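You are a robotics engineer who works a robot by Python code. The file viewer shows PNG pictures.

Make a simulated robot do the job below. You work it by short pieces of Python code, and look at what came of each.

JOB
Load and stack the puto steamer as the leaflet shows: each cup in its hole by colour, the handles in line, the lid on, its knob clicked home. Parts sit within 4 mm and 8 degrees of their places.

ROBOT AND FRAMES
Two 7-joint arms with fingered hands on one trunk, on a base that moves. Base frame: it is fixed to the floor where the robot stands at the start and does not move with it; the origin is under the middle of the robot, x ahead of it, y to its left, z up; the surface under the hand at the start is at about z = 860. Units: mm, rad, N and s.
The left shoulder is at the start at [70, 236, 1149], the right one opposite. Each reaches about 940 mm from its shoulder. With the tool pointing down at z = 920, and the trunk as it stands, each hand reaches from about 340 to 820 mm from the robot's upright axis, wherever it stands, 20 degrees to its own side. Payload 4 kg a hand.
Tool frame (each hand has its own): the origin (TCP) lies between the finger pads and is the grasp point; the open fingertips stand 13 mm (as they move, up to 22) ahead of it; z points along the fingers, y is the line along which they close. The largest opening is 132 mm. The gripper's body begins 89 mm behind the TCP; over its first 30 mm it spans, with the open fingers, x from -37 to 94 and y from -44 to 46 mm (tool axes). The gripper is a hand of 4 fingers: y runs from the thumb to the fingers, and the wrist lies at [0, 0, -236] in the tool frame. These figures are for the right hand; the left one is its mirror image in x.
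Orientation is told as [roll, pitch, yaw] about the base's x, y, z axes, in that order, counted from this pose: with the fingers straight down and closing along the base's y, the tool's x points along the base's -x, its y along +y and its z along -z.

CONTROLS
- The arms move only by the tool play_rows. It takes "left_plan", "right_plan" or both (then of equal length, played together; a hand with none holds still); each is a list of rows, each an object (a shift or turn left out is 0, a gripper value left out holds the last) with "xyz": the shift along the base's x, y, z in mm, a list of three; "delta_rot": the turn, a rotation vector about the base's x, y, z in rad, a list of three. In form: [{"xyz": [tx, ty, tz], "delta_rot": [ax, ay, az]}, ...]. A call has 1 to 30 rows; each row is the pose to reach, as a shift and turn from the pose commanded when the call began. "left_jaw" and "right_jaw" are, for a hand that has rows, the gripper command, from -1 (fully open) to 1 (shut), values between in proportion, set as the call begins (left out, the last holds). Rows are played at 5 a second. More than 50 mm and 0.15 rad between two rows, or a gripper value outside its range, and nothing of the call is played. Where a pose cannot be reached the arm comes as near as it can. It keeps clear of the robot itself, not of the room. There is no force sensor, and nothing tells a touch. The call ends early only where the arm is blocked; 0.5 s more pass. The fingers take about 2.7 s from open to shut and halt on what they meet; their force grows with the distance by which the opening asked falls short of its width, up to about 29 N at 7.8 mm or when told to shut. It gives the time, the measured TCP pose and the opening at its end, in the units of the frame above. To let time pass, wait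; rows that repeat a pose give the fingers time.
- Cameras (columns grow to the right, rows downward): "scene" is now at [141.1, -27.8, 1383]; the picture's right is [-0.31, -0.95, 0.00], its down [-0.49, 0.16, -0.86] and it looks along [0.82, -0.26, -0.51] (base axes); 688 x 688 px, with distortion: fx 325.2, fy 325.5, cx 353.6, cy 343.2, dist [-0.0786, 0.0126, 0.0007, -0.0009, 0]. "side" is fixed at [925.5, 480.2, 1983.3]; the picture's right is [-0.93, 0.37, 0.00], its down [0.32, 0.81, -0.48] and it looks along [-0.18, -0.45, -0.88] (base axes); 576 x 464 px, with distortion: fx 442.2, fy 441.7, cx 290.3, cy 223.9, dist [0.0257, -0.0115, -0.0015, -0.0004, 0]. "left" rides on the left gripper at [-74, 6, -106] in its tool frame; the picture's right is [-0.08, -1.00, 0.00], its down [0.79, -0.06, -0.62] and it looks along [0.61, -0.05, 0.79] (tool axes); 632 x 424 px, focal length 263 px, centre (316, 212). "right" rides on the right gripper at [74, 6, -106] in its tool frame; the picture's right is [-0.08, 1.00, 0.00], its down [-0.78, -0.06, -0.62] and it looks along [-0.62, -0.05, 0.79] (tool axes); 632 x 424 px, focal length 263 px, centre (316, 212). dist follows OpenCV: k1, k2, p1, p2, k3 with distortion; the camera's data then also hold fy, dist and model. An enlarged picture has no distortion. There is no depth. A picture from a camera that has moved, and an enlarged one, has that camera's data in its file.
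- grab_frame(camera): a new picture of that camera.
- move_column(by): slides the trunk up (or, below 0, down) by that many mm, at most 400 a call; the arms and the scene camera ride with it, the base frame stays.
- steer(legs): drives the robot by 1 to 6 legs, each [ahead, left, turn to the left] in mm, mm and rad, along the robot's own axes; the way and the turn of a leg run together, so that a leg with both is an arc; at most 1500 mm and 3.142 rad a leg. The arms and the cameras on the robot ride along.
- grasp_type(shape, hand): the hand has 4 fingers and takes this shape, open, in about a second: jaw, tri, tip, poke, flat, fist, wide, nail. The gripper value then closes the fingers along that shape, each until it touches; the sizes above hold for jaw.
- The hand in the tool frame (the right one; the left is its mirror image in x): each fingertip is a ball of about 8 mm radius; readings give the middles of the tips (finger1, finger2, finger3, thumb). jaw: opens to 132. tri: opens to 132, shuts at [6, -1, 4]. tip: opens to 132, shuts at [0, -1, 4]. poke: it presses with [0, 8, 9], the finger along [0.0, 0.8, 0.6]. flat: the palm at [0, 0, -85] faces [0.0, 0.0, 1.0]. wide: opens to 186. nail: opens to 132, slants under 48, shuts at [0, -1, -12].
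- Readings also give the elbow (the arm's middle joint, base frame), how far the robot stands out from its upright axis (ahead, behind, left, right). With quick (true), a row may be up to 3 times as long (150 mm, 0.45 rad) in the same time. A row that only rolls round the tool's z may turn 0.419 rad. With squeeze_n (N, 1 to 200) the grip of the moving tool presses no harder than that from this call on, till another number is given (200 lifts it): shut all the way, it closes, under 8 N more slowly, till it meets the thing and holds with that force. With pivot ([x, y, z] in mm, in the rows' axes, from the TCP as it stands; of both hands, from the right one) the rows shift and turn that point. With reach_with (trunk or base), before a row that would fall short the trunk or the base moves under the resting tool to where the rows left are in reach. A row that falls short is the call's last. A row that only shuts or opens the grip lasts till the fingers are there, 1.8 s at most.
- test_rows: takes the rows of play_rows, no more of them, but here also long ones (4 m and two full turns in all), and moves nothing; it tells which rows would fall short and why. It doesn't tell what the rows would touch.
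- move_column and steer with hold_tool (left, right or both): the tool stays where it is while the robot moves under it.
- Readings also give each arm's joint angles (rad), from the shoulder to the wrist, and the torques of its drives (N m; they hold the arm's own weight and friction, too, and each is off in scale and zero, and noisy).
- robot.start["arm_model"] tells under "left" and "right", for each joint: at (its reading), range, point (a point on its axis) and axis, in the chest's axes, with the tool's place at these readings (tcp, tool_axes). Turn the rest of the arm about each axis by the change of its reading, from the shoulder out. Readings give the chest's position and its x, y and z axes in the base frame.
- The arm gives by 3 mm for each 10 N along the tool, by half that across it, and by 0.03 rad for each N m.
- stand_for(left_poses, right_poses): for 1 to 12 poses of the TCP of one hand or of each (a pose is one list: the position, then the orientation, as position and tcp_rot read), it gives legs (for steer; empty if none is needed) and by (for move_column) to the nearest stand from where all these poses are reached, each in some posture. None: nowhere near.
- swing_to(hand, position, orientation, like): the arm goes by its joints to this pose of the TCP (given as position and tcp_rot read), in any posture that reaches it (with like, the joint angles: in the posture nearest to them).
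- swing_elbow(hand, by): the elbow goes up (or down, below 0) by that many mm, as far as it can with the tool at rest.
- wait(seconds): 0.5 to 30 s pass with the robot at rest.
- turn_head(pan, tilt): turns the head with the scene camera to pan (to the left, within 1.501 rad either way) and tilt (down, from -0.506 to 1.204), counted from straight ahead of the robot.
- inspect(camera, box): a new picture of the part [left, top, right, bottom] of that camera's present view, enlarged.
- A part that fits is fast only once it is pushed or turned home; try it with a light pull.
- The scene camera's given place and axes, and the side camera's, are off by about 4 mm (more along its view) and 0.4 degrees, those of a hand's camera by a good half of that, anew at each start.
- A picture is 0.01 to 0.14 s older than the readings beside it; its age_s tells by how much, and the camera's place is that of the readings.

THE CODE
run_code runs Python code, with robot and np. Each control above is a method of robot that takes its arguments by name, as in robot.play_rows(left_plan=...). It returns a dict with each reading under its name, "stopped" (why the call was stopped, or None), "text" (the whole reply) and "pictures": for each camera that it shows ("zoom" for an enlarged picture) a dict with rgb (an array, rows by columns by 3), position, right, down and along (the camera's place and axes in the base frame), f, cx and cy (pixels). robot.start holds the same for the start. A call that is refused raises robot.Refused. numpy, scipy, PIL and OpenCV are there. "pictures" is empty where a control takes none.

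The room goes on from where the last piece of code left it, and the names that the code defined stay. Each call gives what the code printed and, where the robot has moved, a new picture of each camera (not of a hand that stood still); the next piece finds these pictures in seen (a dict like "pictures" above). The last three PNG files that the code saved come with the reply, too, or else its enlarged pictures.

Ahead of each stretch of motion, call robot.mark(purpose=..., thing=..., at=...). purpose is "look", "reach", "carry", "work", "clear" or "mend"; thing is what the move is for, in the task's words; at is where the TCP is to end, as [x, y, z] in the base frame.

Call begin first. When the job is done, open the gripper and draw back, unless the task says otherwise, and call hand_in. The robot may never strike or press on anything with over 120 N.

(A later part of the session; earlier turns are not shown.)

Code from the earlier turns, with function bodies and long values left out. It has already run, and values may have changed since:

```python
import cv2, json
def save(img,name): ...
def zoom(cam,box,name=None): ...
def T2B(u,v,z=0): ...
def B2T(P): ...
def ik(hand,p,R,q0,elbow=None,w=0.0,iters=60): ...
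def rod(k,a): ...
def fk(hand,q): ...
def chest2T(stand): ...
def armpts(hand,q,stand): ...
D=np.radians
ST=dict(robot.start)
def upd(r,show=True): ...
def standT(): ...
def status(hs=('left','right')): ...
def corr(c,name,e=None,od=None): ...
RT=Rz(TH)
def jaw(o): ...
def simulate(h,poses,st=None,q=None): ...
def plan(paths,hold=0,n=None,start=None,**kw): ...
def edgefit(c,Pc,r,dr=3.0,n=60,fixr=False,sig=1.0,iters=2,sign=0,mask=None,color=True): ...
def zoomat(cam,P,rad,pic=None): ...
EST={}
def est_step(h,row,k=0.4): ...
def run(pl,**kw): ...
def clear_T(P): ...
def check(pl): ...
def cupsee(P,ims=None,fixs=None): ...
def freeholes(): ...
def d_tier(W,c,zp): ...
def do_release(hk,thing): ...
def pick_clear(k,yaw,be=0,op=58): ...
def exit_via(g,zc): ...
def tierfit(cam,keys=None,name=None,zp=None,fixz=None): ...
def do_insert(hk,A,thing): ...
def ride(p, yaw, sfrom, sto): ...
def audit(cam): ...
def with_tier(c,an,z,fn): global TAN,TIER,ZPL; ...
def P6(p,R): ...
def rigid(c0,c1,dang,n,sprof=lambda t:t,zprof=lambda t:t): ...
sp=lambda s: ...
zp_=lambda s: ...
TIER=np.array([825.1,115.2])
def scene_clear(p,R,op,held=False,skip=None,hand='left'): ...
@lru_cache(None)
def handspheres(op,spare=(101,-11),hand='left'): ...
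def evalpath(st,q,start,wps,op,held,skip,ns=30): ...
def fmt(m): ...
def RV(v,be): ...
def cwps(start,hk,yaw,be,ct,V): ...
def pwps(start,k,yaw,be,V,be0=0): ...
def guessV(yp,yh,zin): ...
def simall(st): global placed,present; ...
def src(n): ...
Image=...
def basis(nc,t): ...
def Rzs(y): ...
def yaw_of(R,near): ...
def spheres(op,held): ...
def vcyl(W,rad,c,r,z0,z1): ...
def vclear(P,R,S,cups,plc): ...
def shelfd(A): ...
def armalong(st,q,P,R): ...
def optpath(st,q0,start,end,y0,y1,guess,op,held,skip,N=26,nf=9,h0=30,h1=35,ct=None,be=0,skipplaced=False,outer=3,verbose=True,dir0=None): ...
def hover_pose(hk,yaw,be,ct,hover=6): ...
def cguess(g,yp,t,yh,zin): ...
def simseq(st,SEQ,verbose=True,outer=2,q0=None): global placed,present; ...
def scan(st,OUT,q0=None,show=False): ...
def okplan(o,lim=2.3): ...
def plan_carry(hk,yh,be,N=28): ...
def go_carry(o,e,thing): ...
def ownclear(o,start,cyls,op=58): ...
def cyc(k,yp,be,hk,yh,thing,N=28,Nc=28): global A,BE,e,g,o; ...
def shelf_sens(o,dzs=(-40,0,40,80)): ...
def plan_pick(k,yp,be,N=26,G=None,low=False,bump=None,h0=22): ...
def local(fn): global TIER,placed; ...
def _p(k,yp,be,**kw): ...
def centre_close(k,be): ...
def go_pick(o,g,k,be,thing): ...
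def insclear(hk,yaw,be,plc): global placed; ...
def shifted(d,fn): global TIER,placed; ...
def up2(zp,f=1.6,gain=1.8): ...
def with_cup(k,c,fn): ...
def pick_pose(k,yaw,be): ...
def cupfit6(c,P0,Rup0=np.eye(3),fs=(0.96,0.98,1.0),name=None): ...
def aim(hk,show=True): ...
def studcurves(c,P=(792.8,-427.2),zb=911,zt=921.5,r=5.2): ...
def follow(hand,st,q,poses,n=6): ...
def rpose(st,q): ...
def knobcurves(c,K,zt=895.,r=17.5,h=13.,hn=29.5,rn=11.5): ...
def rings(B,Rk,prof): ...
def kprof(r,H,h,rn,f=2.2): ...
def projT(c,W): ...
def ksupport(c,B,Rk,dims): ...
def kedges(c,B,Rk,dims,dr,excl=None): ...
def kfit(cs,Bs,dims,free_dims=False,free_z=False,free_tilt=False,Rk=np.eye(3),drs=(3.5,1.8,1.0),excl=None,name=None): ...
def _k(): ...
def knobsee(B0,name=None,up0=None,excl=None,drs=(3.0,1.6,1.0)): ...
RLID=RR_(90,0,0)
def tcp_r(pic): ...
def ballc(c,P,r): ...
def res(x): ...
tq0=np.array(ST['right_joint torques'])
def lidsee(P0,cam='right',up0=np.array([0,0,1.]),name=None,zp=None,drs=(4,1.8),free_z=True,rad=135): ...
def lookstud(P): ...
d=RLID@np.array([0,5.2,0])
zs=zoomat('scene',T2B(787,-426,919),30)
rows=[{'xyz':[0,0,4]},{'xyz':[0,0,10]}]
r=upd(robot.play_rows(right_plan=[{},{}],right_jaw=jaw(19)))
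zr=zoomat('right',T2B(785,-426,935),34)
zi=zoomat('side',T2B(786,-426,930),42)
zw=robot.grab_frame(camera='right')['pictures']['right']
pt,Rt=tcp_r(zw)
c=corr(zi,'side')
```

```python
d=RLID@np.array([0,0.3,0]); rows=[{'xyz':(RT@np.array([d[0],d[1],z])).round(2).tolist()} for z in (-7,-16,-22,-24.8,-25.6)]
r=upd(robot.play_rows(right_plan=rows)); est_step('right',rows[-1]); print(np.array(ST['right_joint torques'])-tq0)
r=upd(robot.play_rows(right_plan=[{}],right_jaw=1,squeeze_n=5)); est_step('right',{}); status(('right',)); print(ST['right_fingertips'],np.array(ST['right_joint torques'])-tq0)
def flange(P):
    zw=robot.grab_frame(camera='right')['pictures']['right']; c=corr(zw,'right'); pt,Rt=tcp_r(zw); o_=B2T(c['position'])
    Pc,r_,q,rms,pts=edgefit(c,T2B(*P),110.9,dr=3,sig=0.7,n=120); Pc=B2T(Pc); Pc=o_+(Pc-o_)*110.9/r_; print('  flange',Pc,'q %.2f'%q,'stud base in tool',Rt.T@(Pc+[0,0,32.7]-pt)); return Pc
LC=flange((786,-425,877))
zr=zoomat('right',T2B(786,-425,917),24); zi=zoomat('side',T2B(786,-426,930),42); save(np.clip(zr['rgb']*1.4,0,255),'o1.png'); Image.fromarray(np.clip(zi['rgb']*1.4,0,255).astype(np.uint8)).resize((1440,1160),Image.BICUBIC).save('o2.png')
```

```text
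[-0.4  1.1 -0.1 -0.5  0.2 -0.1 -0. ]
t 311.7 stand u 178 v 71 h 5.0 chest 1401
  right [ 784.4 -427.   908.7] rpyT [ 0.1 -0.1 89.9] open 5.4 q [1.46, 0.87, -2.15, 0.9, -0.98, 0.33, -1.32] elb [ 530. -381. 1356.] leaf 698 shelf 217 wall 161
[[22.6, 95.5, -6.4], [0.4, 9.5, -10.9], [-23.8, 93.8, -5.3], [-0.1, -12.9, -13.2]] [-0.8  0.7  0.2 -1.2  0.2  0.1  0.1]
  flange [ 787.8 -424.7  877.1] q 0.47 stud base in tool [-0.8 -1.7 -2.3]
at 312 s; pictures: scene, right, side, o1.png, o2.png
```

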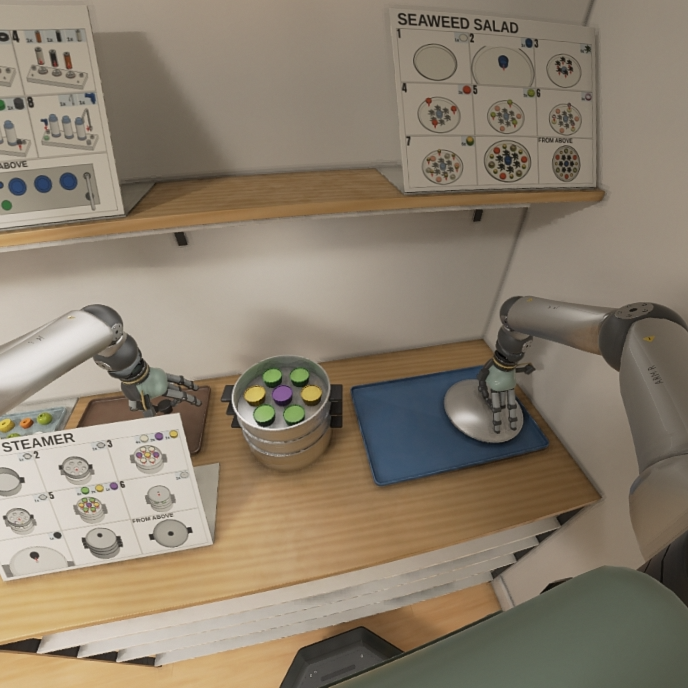

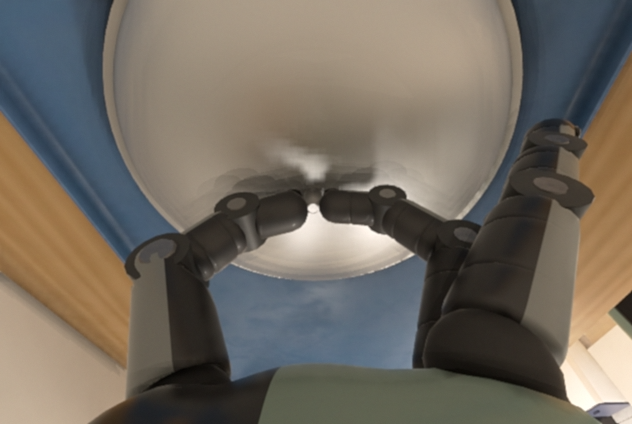

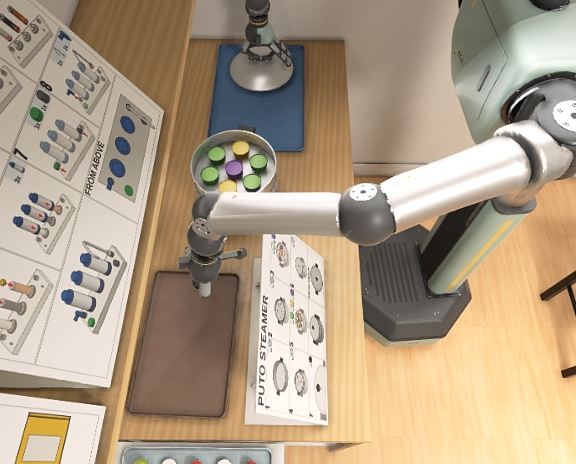

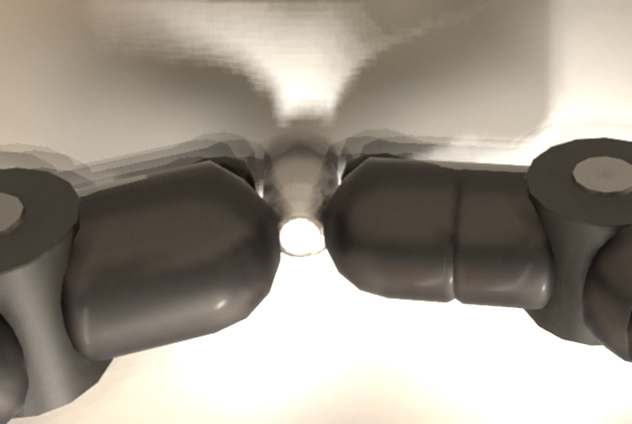

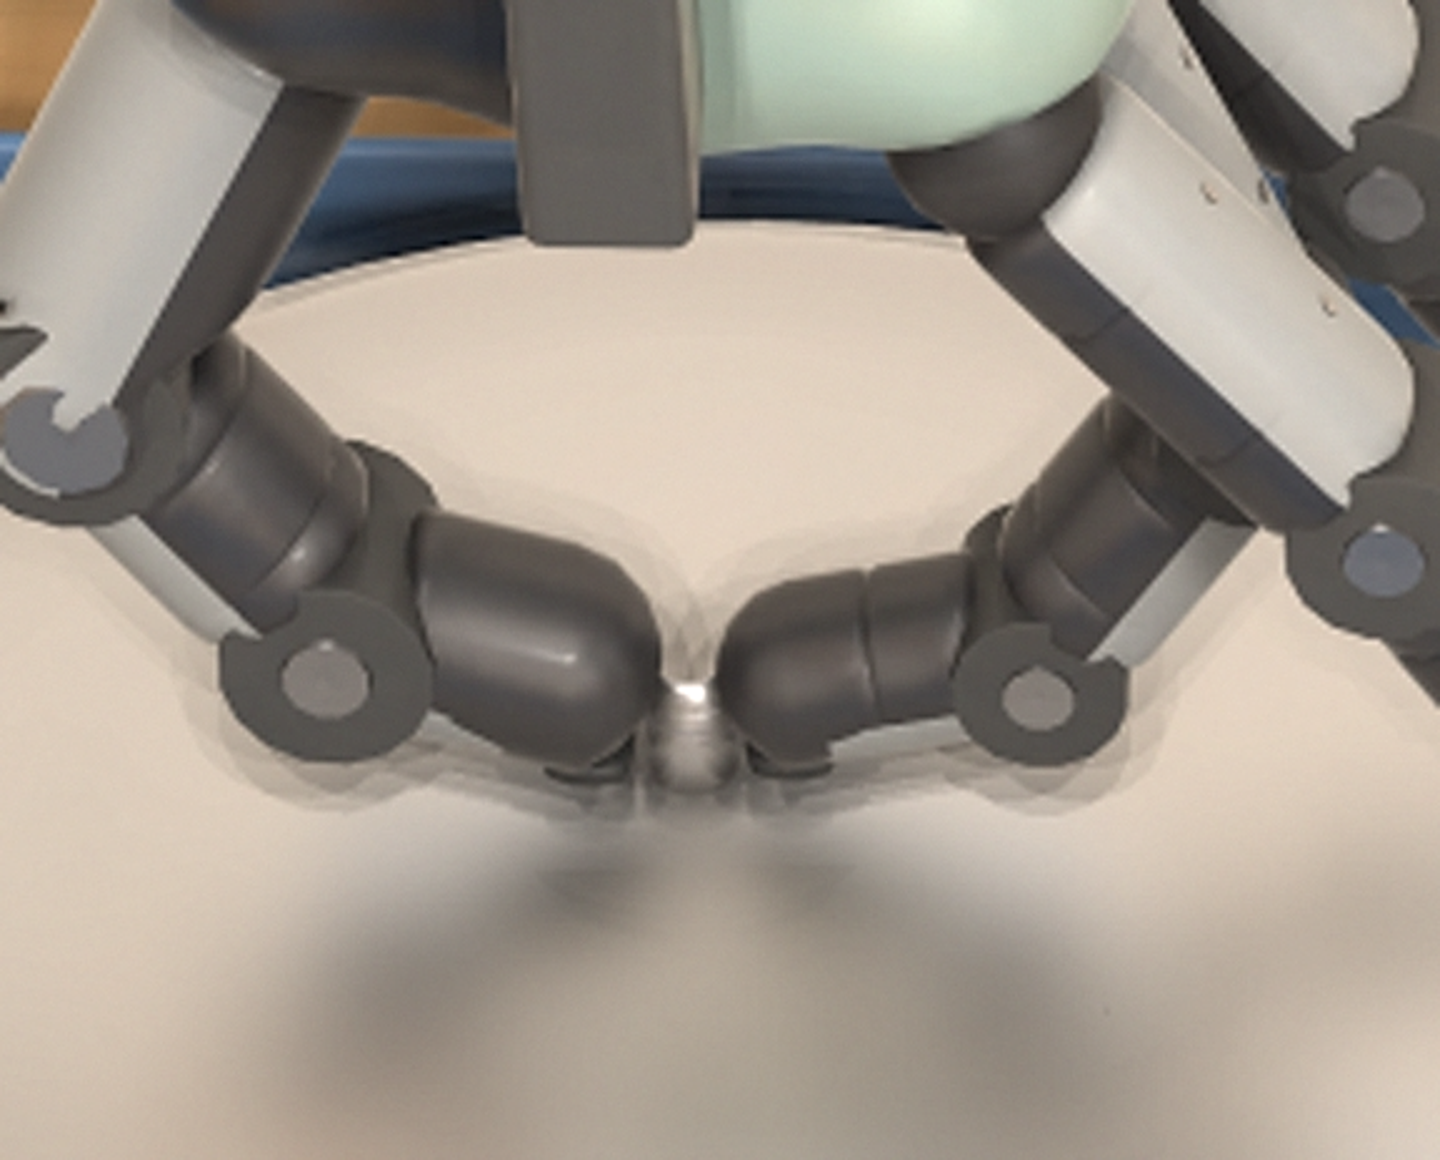

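```python
rows=[{'xyz':[0,0,0]},{'xyz':[0,0,-1.2]},{'xyz':[0,0,-2.1]}]
r=upd(robot.play_rows(right_plan=rows,right_jaw=jaw(14))); est_step('right',rows[-1]); print(ST['right_opening'],ST['right_fingertips'],np.array(ST['right_joint torques'])-tq0); LC=flange(LC)
z1=zoomat('side',T2B(786,-426,930),42)
r=upd(robot.play_rows(right_plan=[{}],right_jaw=1,squeeze_n=5)); est_step('right',{}); status(('right',)); print(ST['right_fingertips'],np.array(ST['right_joint torques'])-tq0); LC=flange(LC)
def sidecrop(z): return np.array(Image.fromarray(np.clip(z['rgb'][180:360,130:430]*1.4,0,255).astype(np.uint8)).resize((1200,720),Image.BICUBIC))
z0=zi; zi=zoomat('side',T2B(786,-426,930),42); save(np.vstack([sidecrop(z)[150:650] for z in (z0,z1,zi)]),'o2.png')
zr=zoomat('right',T2B(786,-425,917),24); save(np.clip(zr['rgb']*1.4,0,255),'o1.png')
```

```text
13.9 [[23.2, 101.7, -12.2], [0.2, 15.5, -11.1], [-23.2, 103.5, -12.1], [0.2, -18.0, -12.7]] [-0.7  0.4 -0.8 -0.7  0.2 -0.  -0. ]
  flange [ 787.  -425.6  876.7] q 0.57 stud base in tool [-1.  -2.  -4.1]
t 314.6 stand u 178 v 71 h 5.0 chest 1401
  right [ 785.4 -427.7  906. ] rpyT [ 0.1 -0.1 90. ] open 5.9 q [1.46, 0.86, -2.15, 0.9, -0.97, 0.34, -1.32] elb [ 531. -381. 1355.] leaf 698 shelf 219 wall 160
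[[23.2, 93.1, -4.0], [-0.6, 10.2, -10.9], [-22.8, 92.5, -4.4], [0.4, -13.2, -13.3]] [-0.3  1.4  0.1 -0.   0.   0.   0. ]
  flange [ 786.6 -425.7  876.7] q 0.52 stud base in tool [-0.9 -1.3 -4.2]
at 315 s; pictures: scene, side, o2.png, o1.png
```

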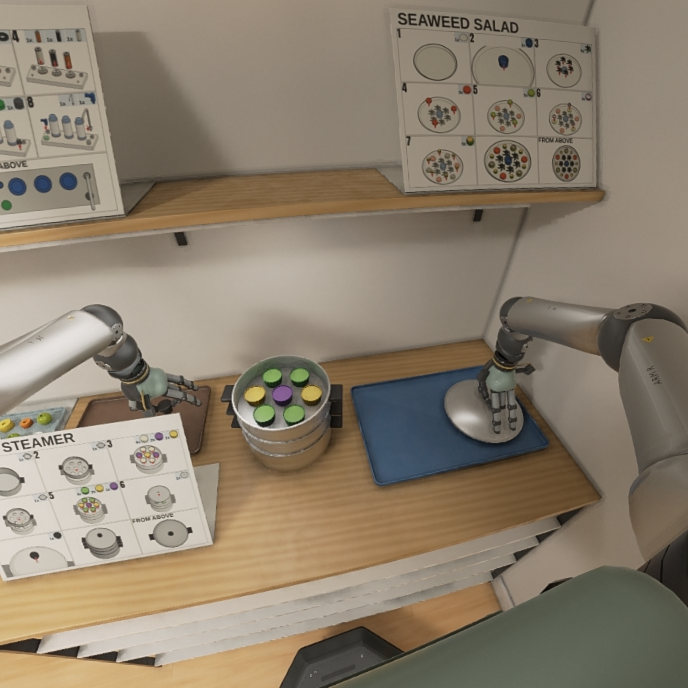

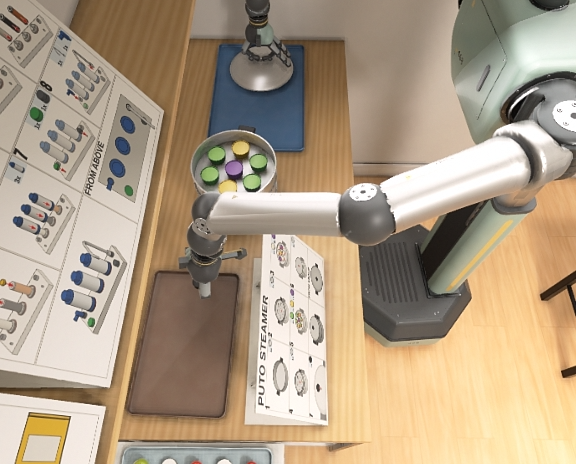

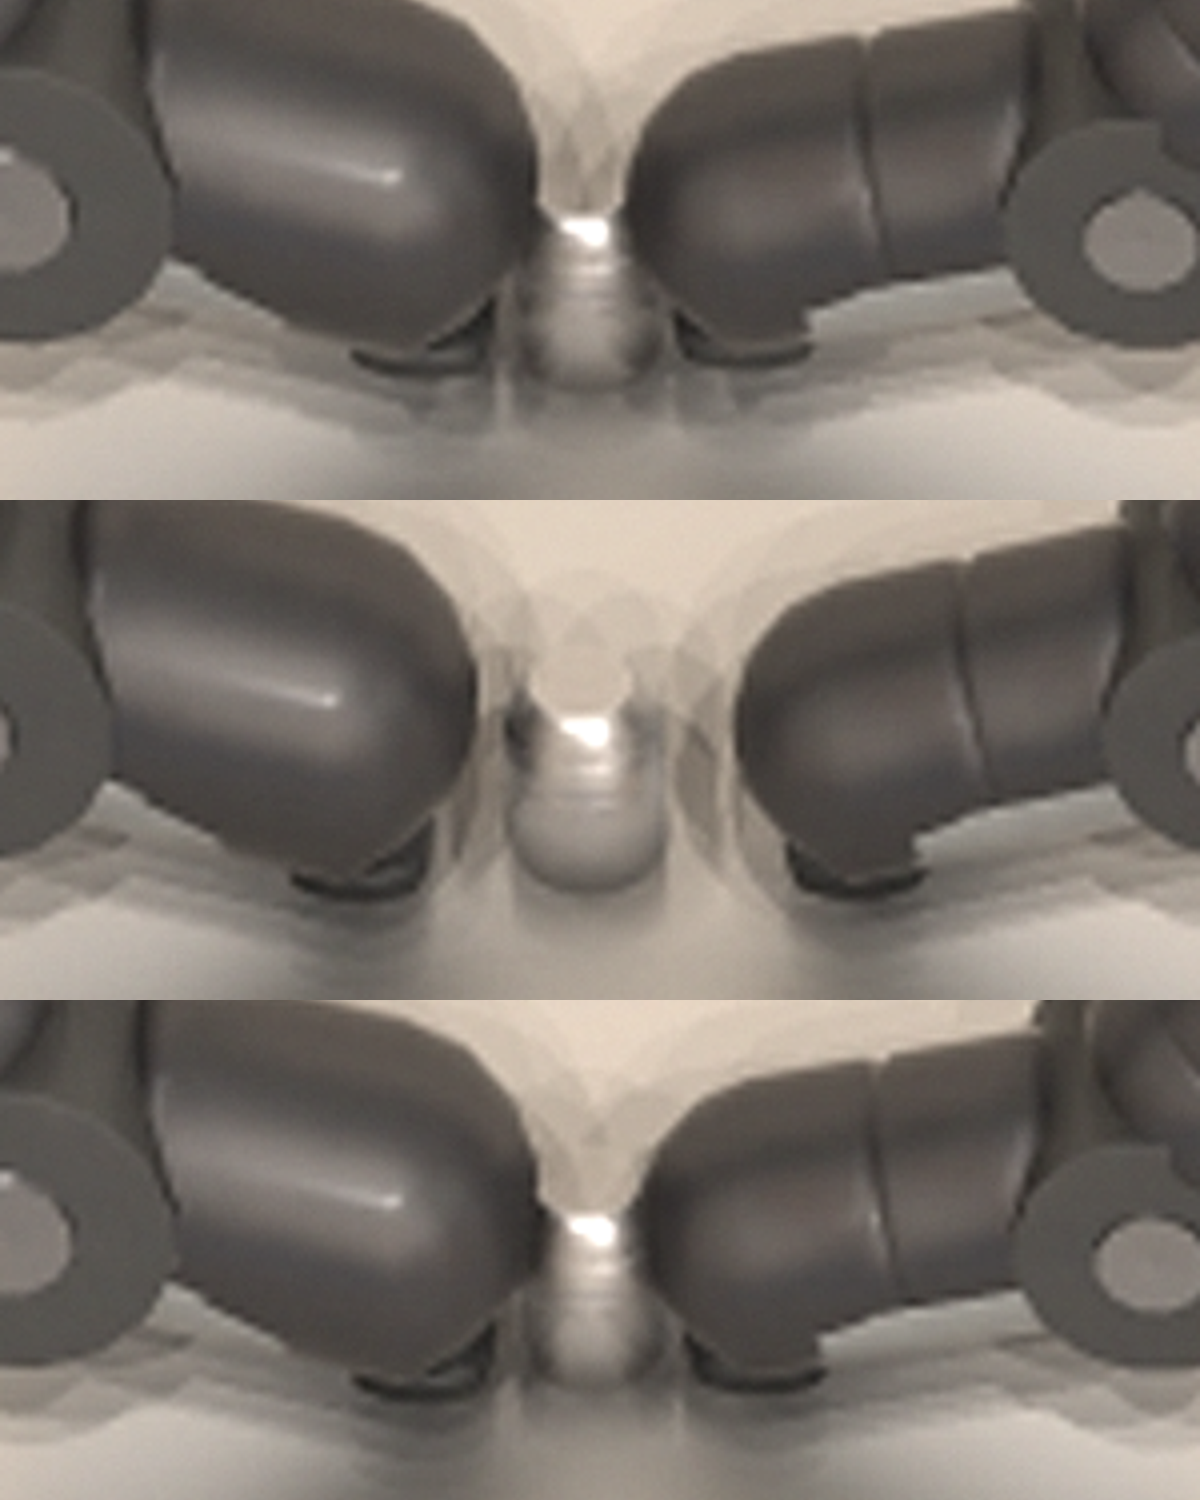

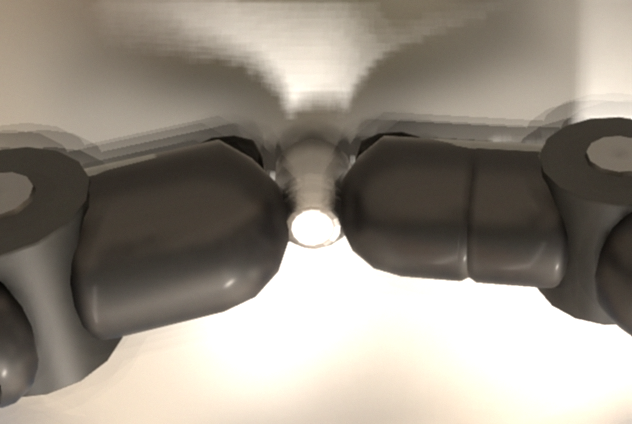

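```python
robot.mark(purpose='carry',thing='lid',at=T2B(*TIER,1082).round().tolist())
BOXR=[290,180,338,226]; s0=zoom('right',BOXR); t0_=ST['clock']
rows=[{'xyz':[0,0,z]} for z in (0,0.5,3,6,8)]
r=upd(robot.play_rows(right_plan=rows,right_jaw=1,squeeze_n=14)); est_step('right',rows[-1]); status(('right',)); print(ST['right_fingertips'],np.array(ST['right_joint torques'])-tq0)
s1=zoom('right',BOXR); LC=flange(LC+[0,0,8]); zi=zoomat('side',T2B(786,-426,930),42)
lidsee(LC,cam='side',name='o3.png'); lidsee(LC,cam='scene')
save(np.hstack([s0['rgb'],s1['rgb']]),'o1.png'); save(np.array(Image.fromarray(np.clip(zi['rgb'][140:340,130:430]*1.4,0,255).astype(np.uint8)).resize((1200,800),Image.BICUBIC)),'o2.png')
```

```text
t 316.1 stand u 178 v 71 h 5.0 chest 1401
  right [ 783.7 -426.5  913.5] rpyT [ 0.1 -0.1 89.9] open 4.1 q [1.48, 0.88, -2.15, 0.92, -0.99, 0.32, -1.32] elb [ 529. -385. 1361.] leaf 700 shelf 212 wall 161
[[22.4, 79.0, 3.5], [0.2, 8.7, -11.3], [-23.2, 83.5, 2.2], [0.3, -12.8, -12.8]] [ 0.3 -0.4 -0.3 -0.7 -0.   0.  -0.1]
  flange [ 791.9 -422.5  883.1] q 0.43 stud base in tool [-3.  -6.8 -2.5]
  lid side centre [ 789.8 -425.   884.7] tilt(deg) [-2.05, 0.1] inl 111
  lid scene centre [ 789.4 -424.4  884.9] tilt(deg) [-2.1, -0.06] inl 120
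at 316 s; pictures: scene, right, side, o3.png, o1.png, o2.png
```

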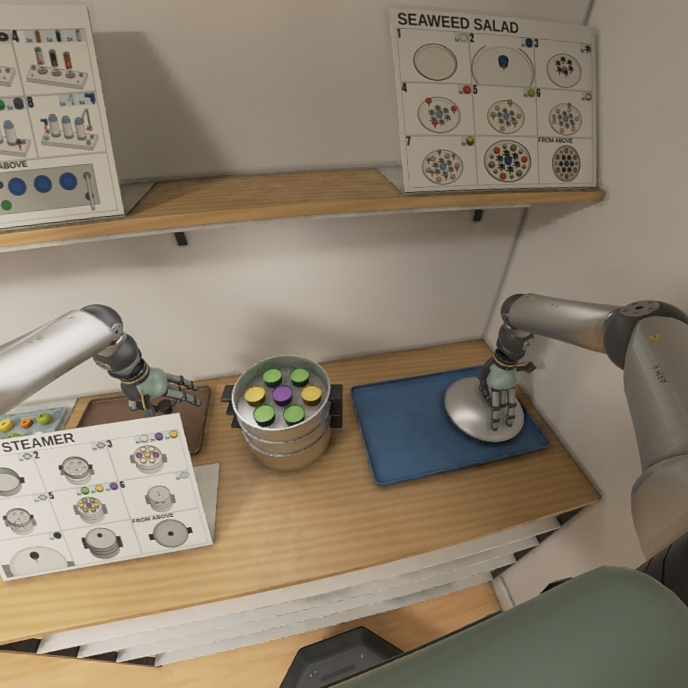

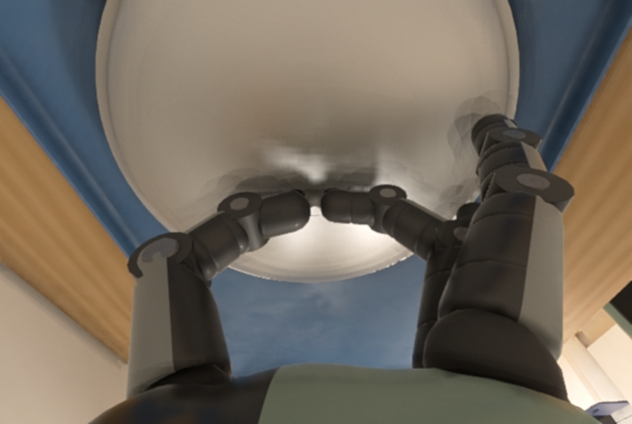

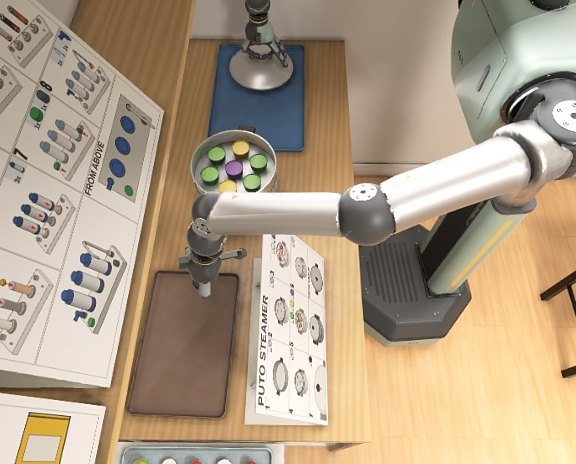

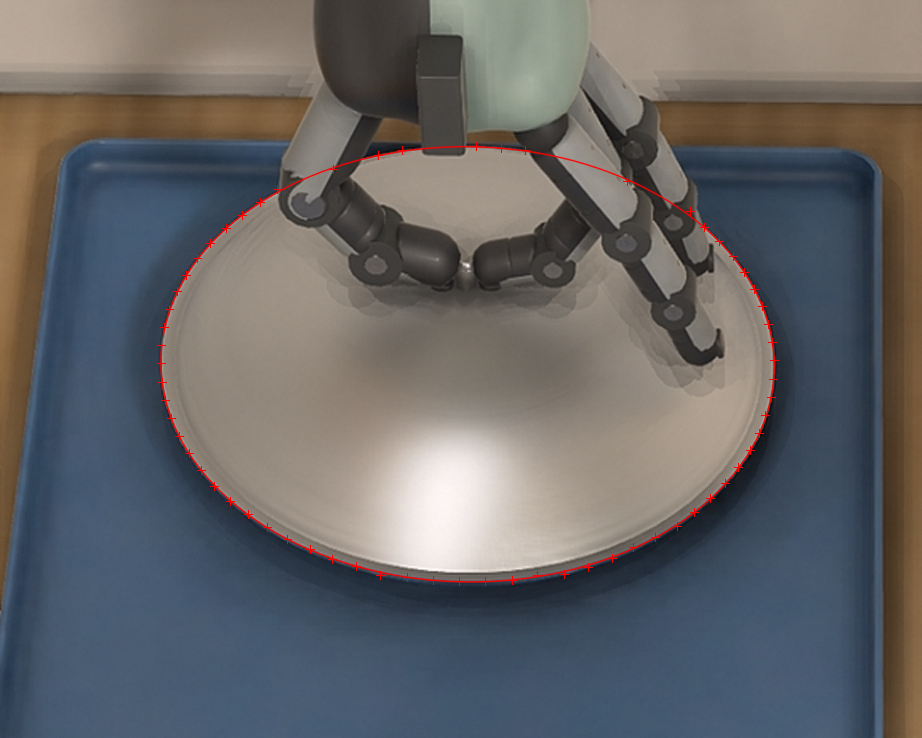

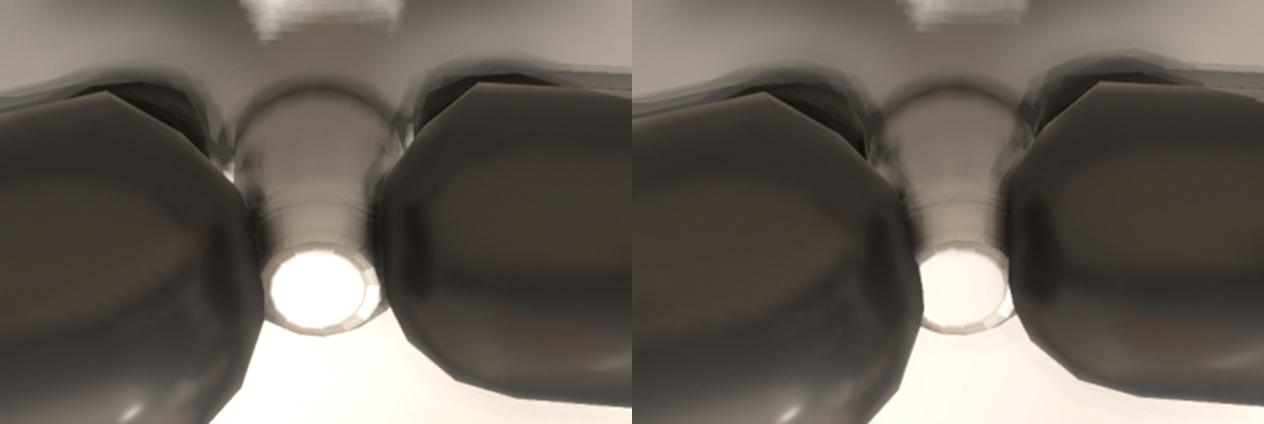

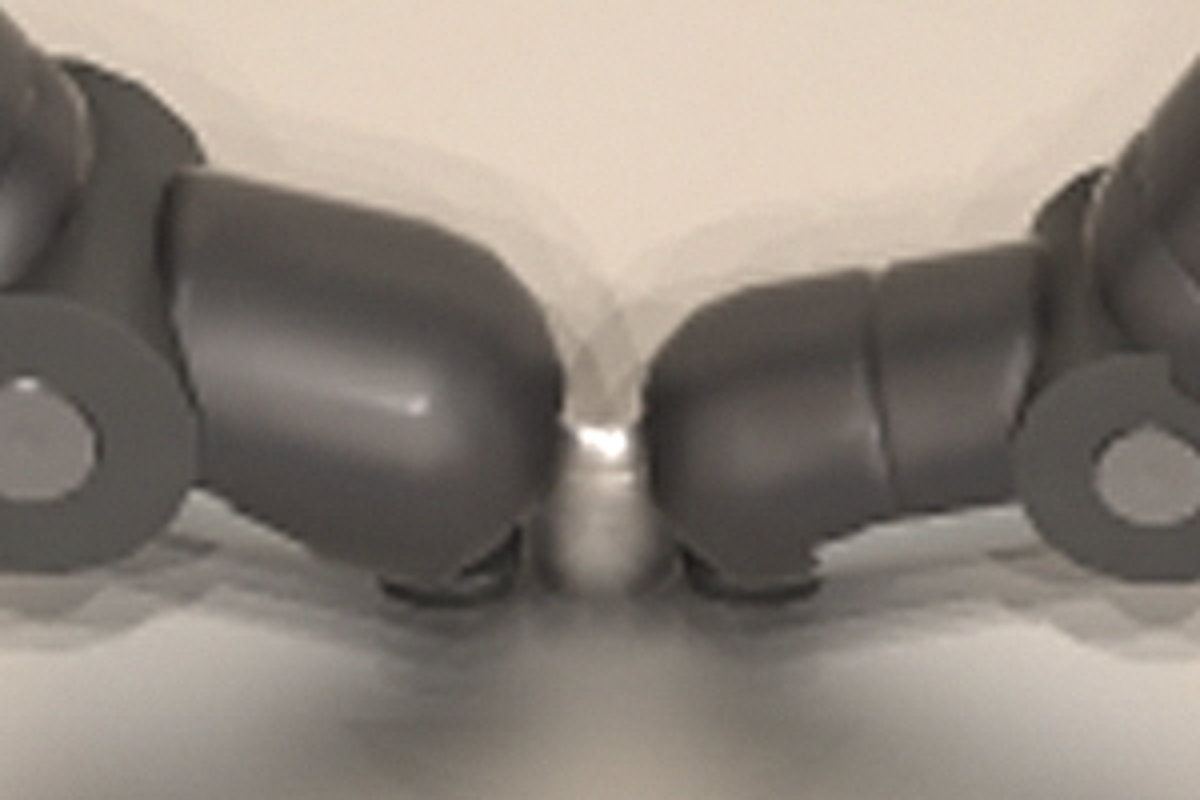

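```python
ta=ST['clock']; r=upd(robot.wait(seconds=2)); print(ST['clock']-ta,ST['right_opening'],ST['right_fingertips'])
s2=zoom('right',BOXR); save(np.hstack([s1['rgb'],s2['rgb']]),'o1.png')
a_,ua=lidsee(np.array([789.5,-425,884.8]),cam='side',up0=np.array([-0.036,0,1])); b_,ub=lidsee(np.array([789.5,-425,884.8]),cam='scene',up0=np.array([-0.036,0,1])); c_,uc=lidsee(np.array([787,-426,884]),up0=np.array([-0.036,0,1]),drs=(3,1.5),name='o2.png')
g1=lambda z:z['rgb'][200:350,270:380].astype(np.float32).mean(2); print(cv2.phaseCorrelate(g1(s1),g1(s2)))
```

```text
2.0 4.1 [[22.4, 79.0, 3.5], [0.2, 8.7, -11.3], [-23.2, 83.5, 2.2], [0.3, -12.8, -12.8]]
  lid side centre [ 789.9 -426.   883.5] tilt(deg) [-1.94, 0.2] inl 105
  lid scene centre [ 788.8 -424.1  885.2] tilt(deg) [-1.98, 0.0] inl 120
  lid right centre [ 787.  -424.6  884.5] tilt(deg) [-1.84, 0.03] inl 62 stud base in tool [-0.9 -1.  -4.7]
((-0.022061859298048603, 0.008018255272560282), 1.0013719304402668)
at 318 s; pictures: scene, side, o1.png, o2.png
```

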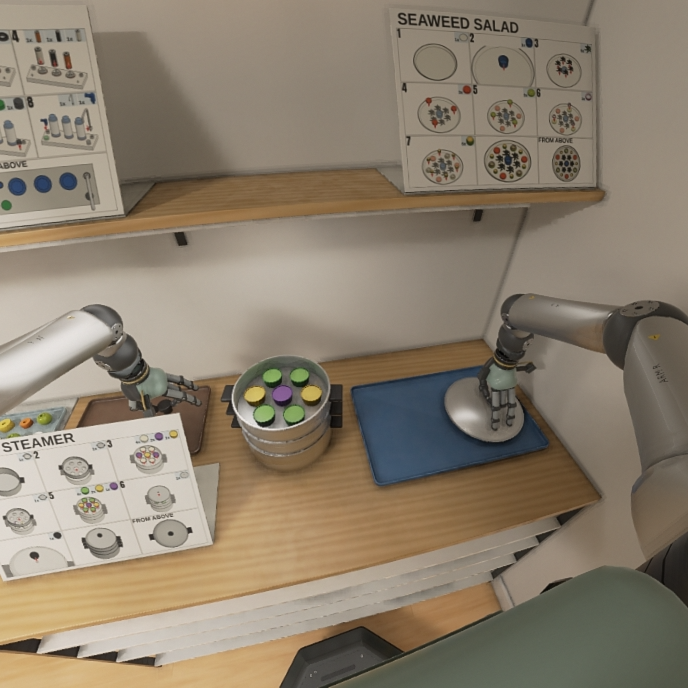

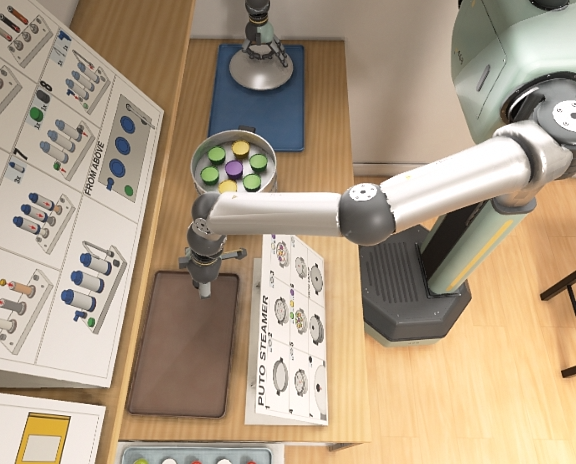

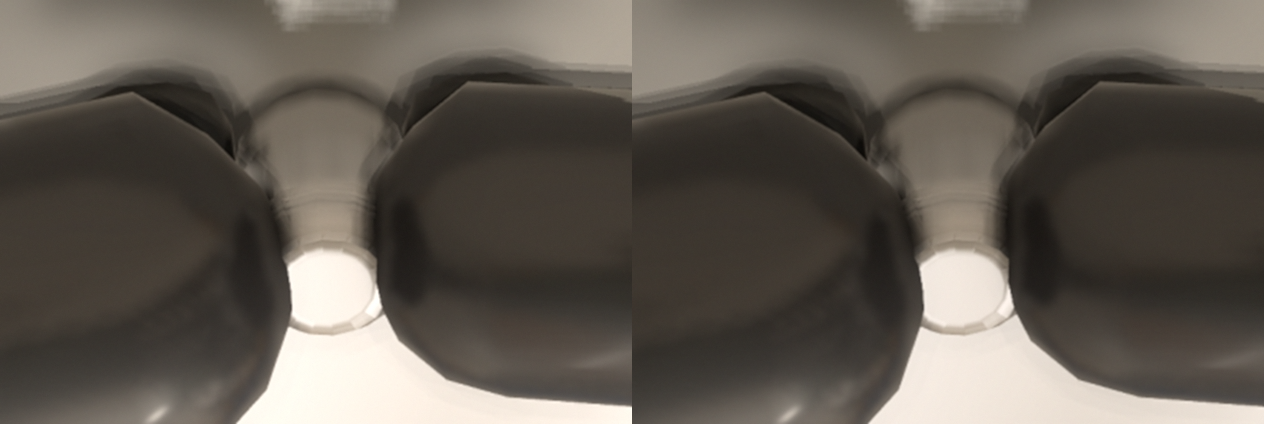

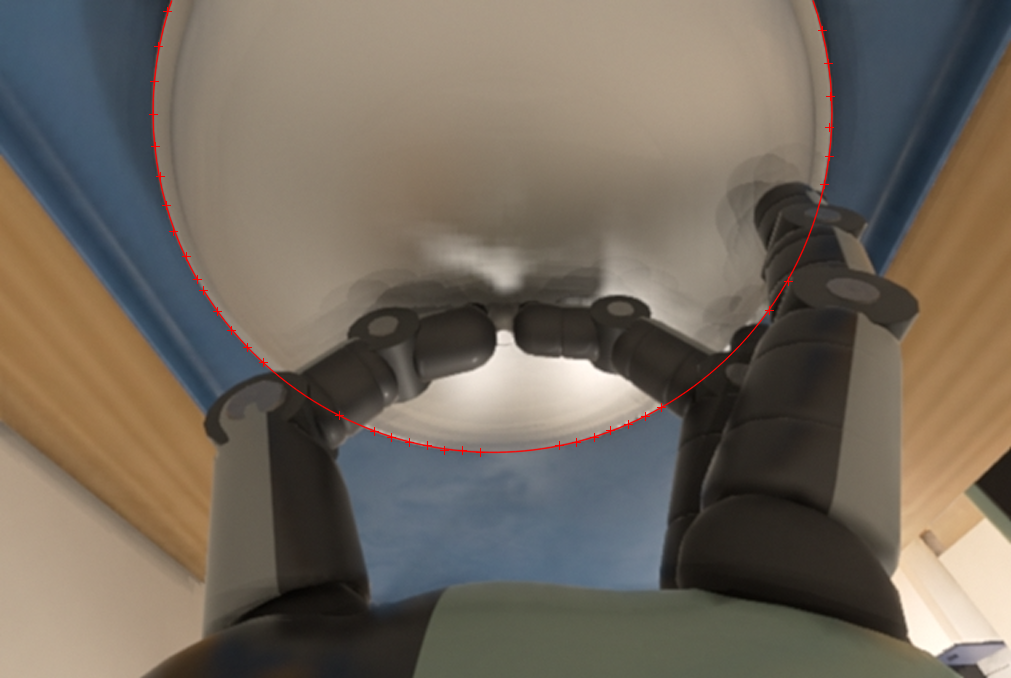

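```python
p0,R0r=EST['right']; Rlev=rod([0,1.,0],D(1.9))@R0r; tgt=np.array([823.8,114.9,1095.])
w=[(p0+[0,0,95],R0r,70),([803,-235,1112],Rlev,130),([tgt[0],tgt[1],1110],Rlev,40),(tgt,Rlev)]
pl=plan({'right':w},start=EST,vmax=38,v0=6,v1=3,acc=5.5)
Pp=np.array([p for p,R in pl['poses']['right']]); print(Pp.round(0).tolist())
dist=np.linalg.norm(Pp[:,:2]-TIER,axis=1); zb=Pp[:,2]-28.8-11.5; print('skirt over rim while within reach of it',(zb-1049.2)[dist<265].round(0))
ok=check(pl); A_r=simulate('right',pl['poses']['right']); print(min(shelfd(a).min() for a in A_r), len(Pp))
```

```text
[[784.0, -427.0, 922.0], [784.0, -427.0, 936.0], [785.0, -426.0, 955.0], [785.0, -421.0, 979.0], [786.0, -408.0, 1006.0], [789.0, -383.0, 1031.0], [792.0, -351.0, 1049.0], [795.0, -319.0, 1067.0], [798.0, -284.0, 1082.0], [801.0, -249.0, 1093.0], [804.0, -213.0, 1102.0], [806.0, -176.0, 1107.0], [809.0, -139.0, 1111.0], [811.0, -102.0, 1111.0], [813.0, -65.0, 1111.0], [815.0, -27.0, 1111.0], [818.0, 9.0, 1111.0], [819.0, 41.0, 1110.0], [821.0, 68.0, 1110.0], [822.0, 89.0, 1110.0], [823.0, 105.0, 1107.0], [824.0, 114.0, 1100.0], [824.0, 115.0, 1095.0]]
skirt over rim while within reach of it [21. 22. 22. 21. 21. 21. 21. 20. 17. 11.  6.]
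  sim right leaf 285 shelf 59 wall 161 err 0 q end [1.7, -0.17, -2.03, 0.62, -1.42, 0.49, -0.69]
  rows 23 every row is in reach
  sim right leaf 285 shelf 59 wall 161 err 0 q end [1.7, -0.17, -2.03, 0.62, -1.42, 0.49, -0.69]
15.670025975738454 23
at 318 s; pictures: scene, side
```

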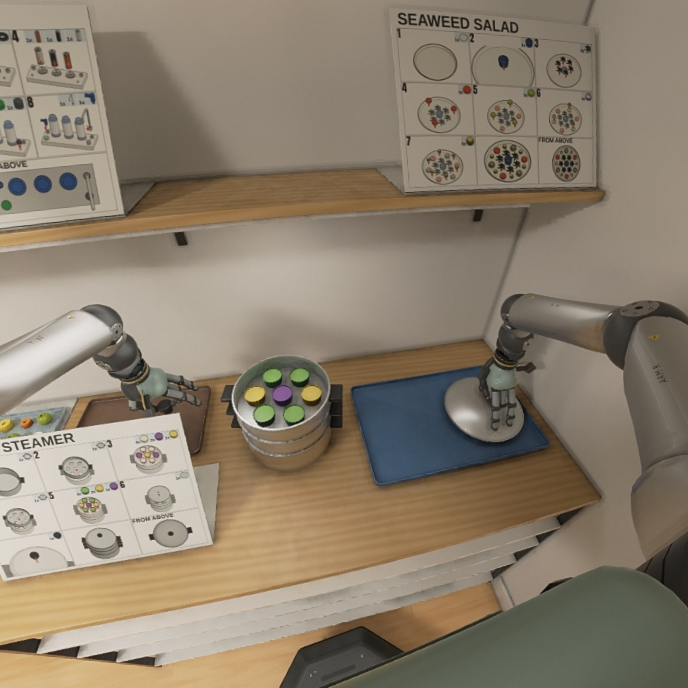

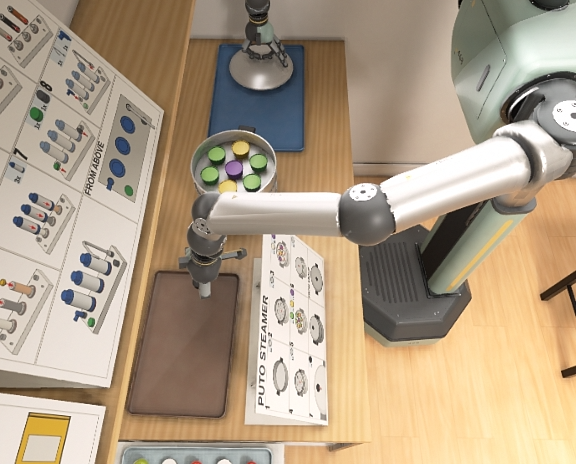

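```python
def sens(hand,pl,dzs=(-50,-25,0,40)):
    st=standT(); Rc,tc_=chest2T(st); q=np.array(ST[hand+'_joint angles']); out=[]; Q=[]
    for p,R in pl['poses'][hand]:
        q,ep,er=ik(hand,Rc.T@(p-tc_),Rc.T@R,q,iters=10); el=fk(hand,q)[2][3]; row=[]; Q.append(q)
        for dz in dzs:
            q2,_,_=ik(hand,Rc.T@(p-tc_),Rc.T@R,q,elbow=el+[0,0,dz],w=0.1,iters=15); q2,ep,er=ik(hand,Rc.T@(p-tc_),Rc.T@R,q2,iters=10); row.append(shelfd(armpts(hand,q2,st)).min())
        out.append(row)
    return np.array(out),np.array(Q)
tgt=np.array([823.8,114.9,1094.5])
w=[(p0+[0,0,95],R0r,70),([786,-235,1109],Rlev,130),([806,60,1106],Rlev,40),([tgt[0]-2,tgt[1]-3,1101],Rlev,12),(tgt,Rlev)]
pl=plan({'right':w},start=EST,vmax=38,v0=6,v1=3,acc=5.5); S_,Q_=sens('right',pl)
for (p,R),s,q in list(zip(pl['poses']['right'],S_,Q_))[8:]: print(p.round(0),round(p[2]-40.3-1049.2),s.round(0),q.round(2).tolist())
print(check(pl))
```

```text
[ 786. -284. 1080.] -10 [41. 41. 46. 54.] [1.81, 0.85, -2.03, 1.35, -1.36, 0.23, -1.0]
[ 787. -249. 1091.] 1 [37. 37. 41. 50.] [1.82, 0.8, -2.01, 1.38, -1.38, 0.24, -0.93]
[ 789. -213. 1099.] 9 [36. 36. 39. 47.] [1.82, 0.74, -1.98, 1.39, -1.4, 0.25, -0.86]
[ 790. -176. 1104.] 15 [35. 35. 38. 45.] [1.82, 0.68, -1.96, 1.4, -1.4, 0.26, -0.79]
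[ 793. -139. 1107.] 18 [33. 33. 36. 44.] [1.81, 0.61, -1.93, 1.39, -1.41, 0.26, -0.72]
[ 795. -102. 1108.] 18 [32. 32. 35. 42.] [1.8, 0.53, -1.92, 1.36, -1.41, 0.27, -0.67]
[ 798.  -65. 1107.] 18 [30. 30. 33. 41.] [1.78, 0.44, -1.9, 1.31, -1.41, 0.28, -0.63]
[ 800.  -28. 1107.] 17 [28. 28. 32. 41.] [1.77, 0.35, -1.9, 1.25, -1.41, 0.29, -0.59]
[ 802.    8. 1107.] 17 [27. 27. 31. 41.] [1.76, 0.26, -1.89, 1.17, -1.41, 0.31, -0.57]
[ 805.   40. 1106.] 17 [26. 26. 30. 40.] [1.75, 0.17, -1.9, 1.09, -1.41, 0.33, -0.57]
[ 809.   66. 1105.] 15 [23. 23. 27. 40.] [1.74, 0.08, -1.91, 0.98, -1.41, 0.36, -0.58]
[ 814.   87. 1103.] 14 [20. 20. 24. 39.] [1.73, -0.01, -1.94, 0.87, -1.41, 0.39, -0.61]
[ 819.  102. 1102.] 12 [18. 18. 22. 39.] [1.72, -0.08, -1.97, 0.76, -1.42, 0.44, -0.65]
[ 822.  112. 1099.] 9 [17. 17. 22. 40.] [1.71, -0.14, -2.01, 0.67, -1.41, 0.48, -0.68]
[ 824.  115. 1094.] 5 [17. 17. 23. 42.] [1.7, -0.17, -2.03, 0.63, -1.41, 0.5, -0.69]
  sim right leaf 284 shelf 65 wall 161 err 0 q end [1.7, -0.17, -2.03, 0.63, -1.41, 0.5, -0.69]
  rows 23 every row is in reach
True
at 318 s; pictures: scene, side
```

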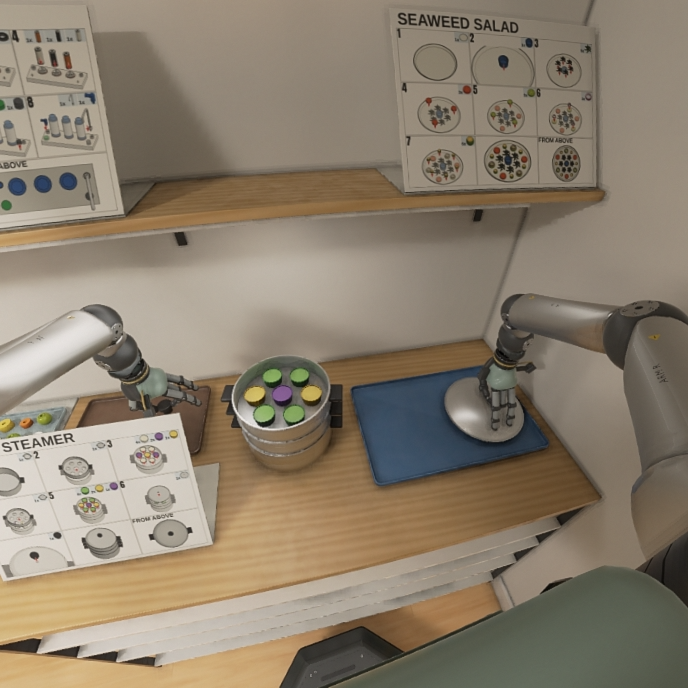

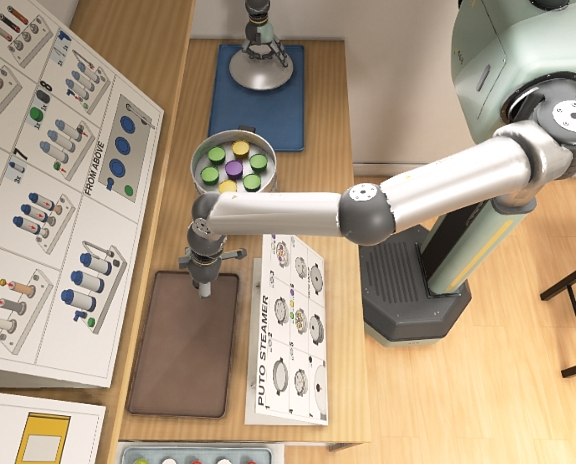

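```python
robot.mark(purpose='carry',thing='lid',at=T2B(tgt[0],tgt[1],1081).round().tolist())
r=run(pl); status(); print(r['stopped'],ST['right_fingertips'])
s3=zoom('right',BOXR); print(cv2.phaseCorrelate(g1(s1),g1(s3)))
P0=np.array([825,115.5,1065.7])
a_,ua=lidsee(P0,cam='side',name='o1.png',rad=150); b_,ub=lidsee(P0,cam='scene',name='o2.png',rad=150); c_,uc=lidsee(P0,drs=(4,1.5),name='o3.png')
```

```text
t 323.9 stand u 178 v 71 h 5.0 chest 1403
  left [886.1 412.2 977.4] rpyT [   2.2   12.  -166.2] open 30.5 q [1.51, 0.38, -1.96, 0.8, -1.03, 0.14, 0.66] elb [ 548.  447. 1370.] leaf 124 shelf 142 wall 243
  right [ 823.7  116.1 1094.7] rpyT [ 1.8 -0.2 89.9] open 3.6 q [1.79, -0.1, -2.15, 0.85, -1.25, 0.58, -0.5] elb [ 600.  -62. 1460.] leaf 284 shelf 78 wall 249
None [[23.6, 77.2, 3.7], [0.2, 8.7, -11.3], [-22.3, 80.6, 2.3], [0.3, -12.8, -12.8]]
((-0.37306791236790815, 0.49623013263897064), 0.31311873711480037)
  lid side centre [ 826.7  114.5 1062.7] tilt(deg) [0.11, 0.78] inl 93
  lid scene centre [ 825.7  116.2 1065.8] tilt(deg) [-0.33, 0.32] inl 82
  lid right centre [ 824.4  116.6 1063.9] tilt(deg) [0.03, 0.11] inl 59 stud base in tool [-0.4 -1.2 -4.1]
at 324 s; pictures: scene, right, side, o1.png, o2.png, o3.png
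```

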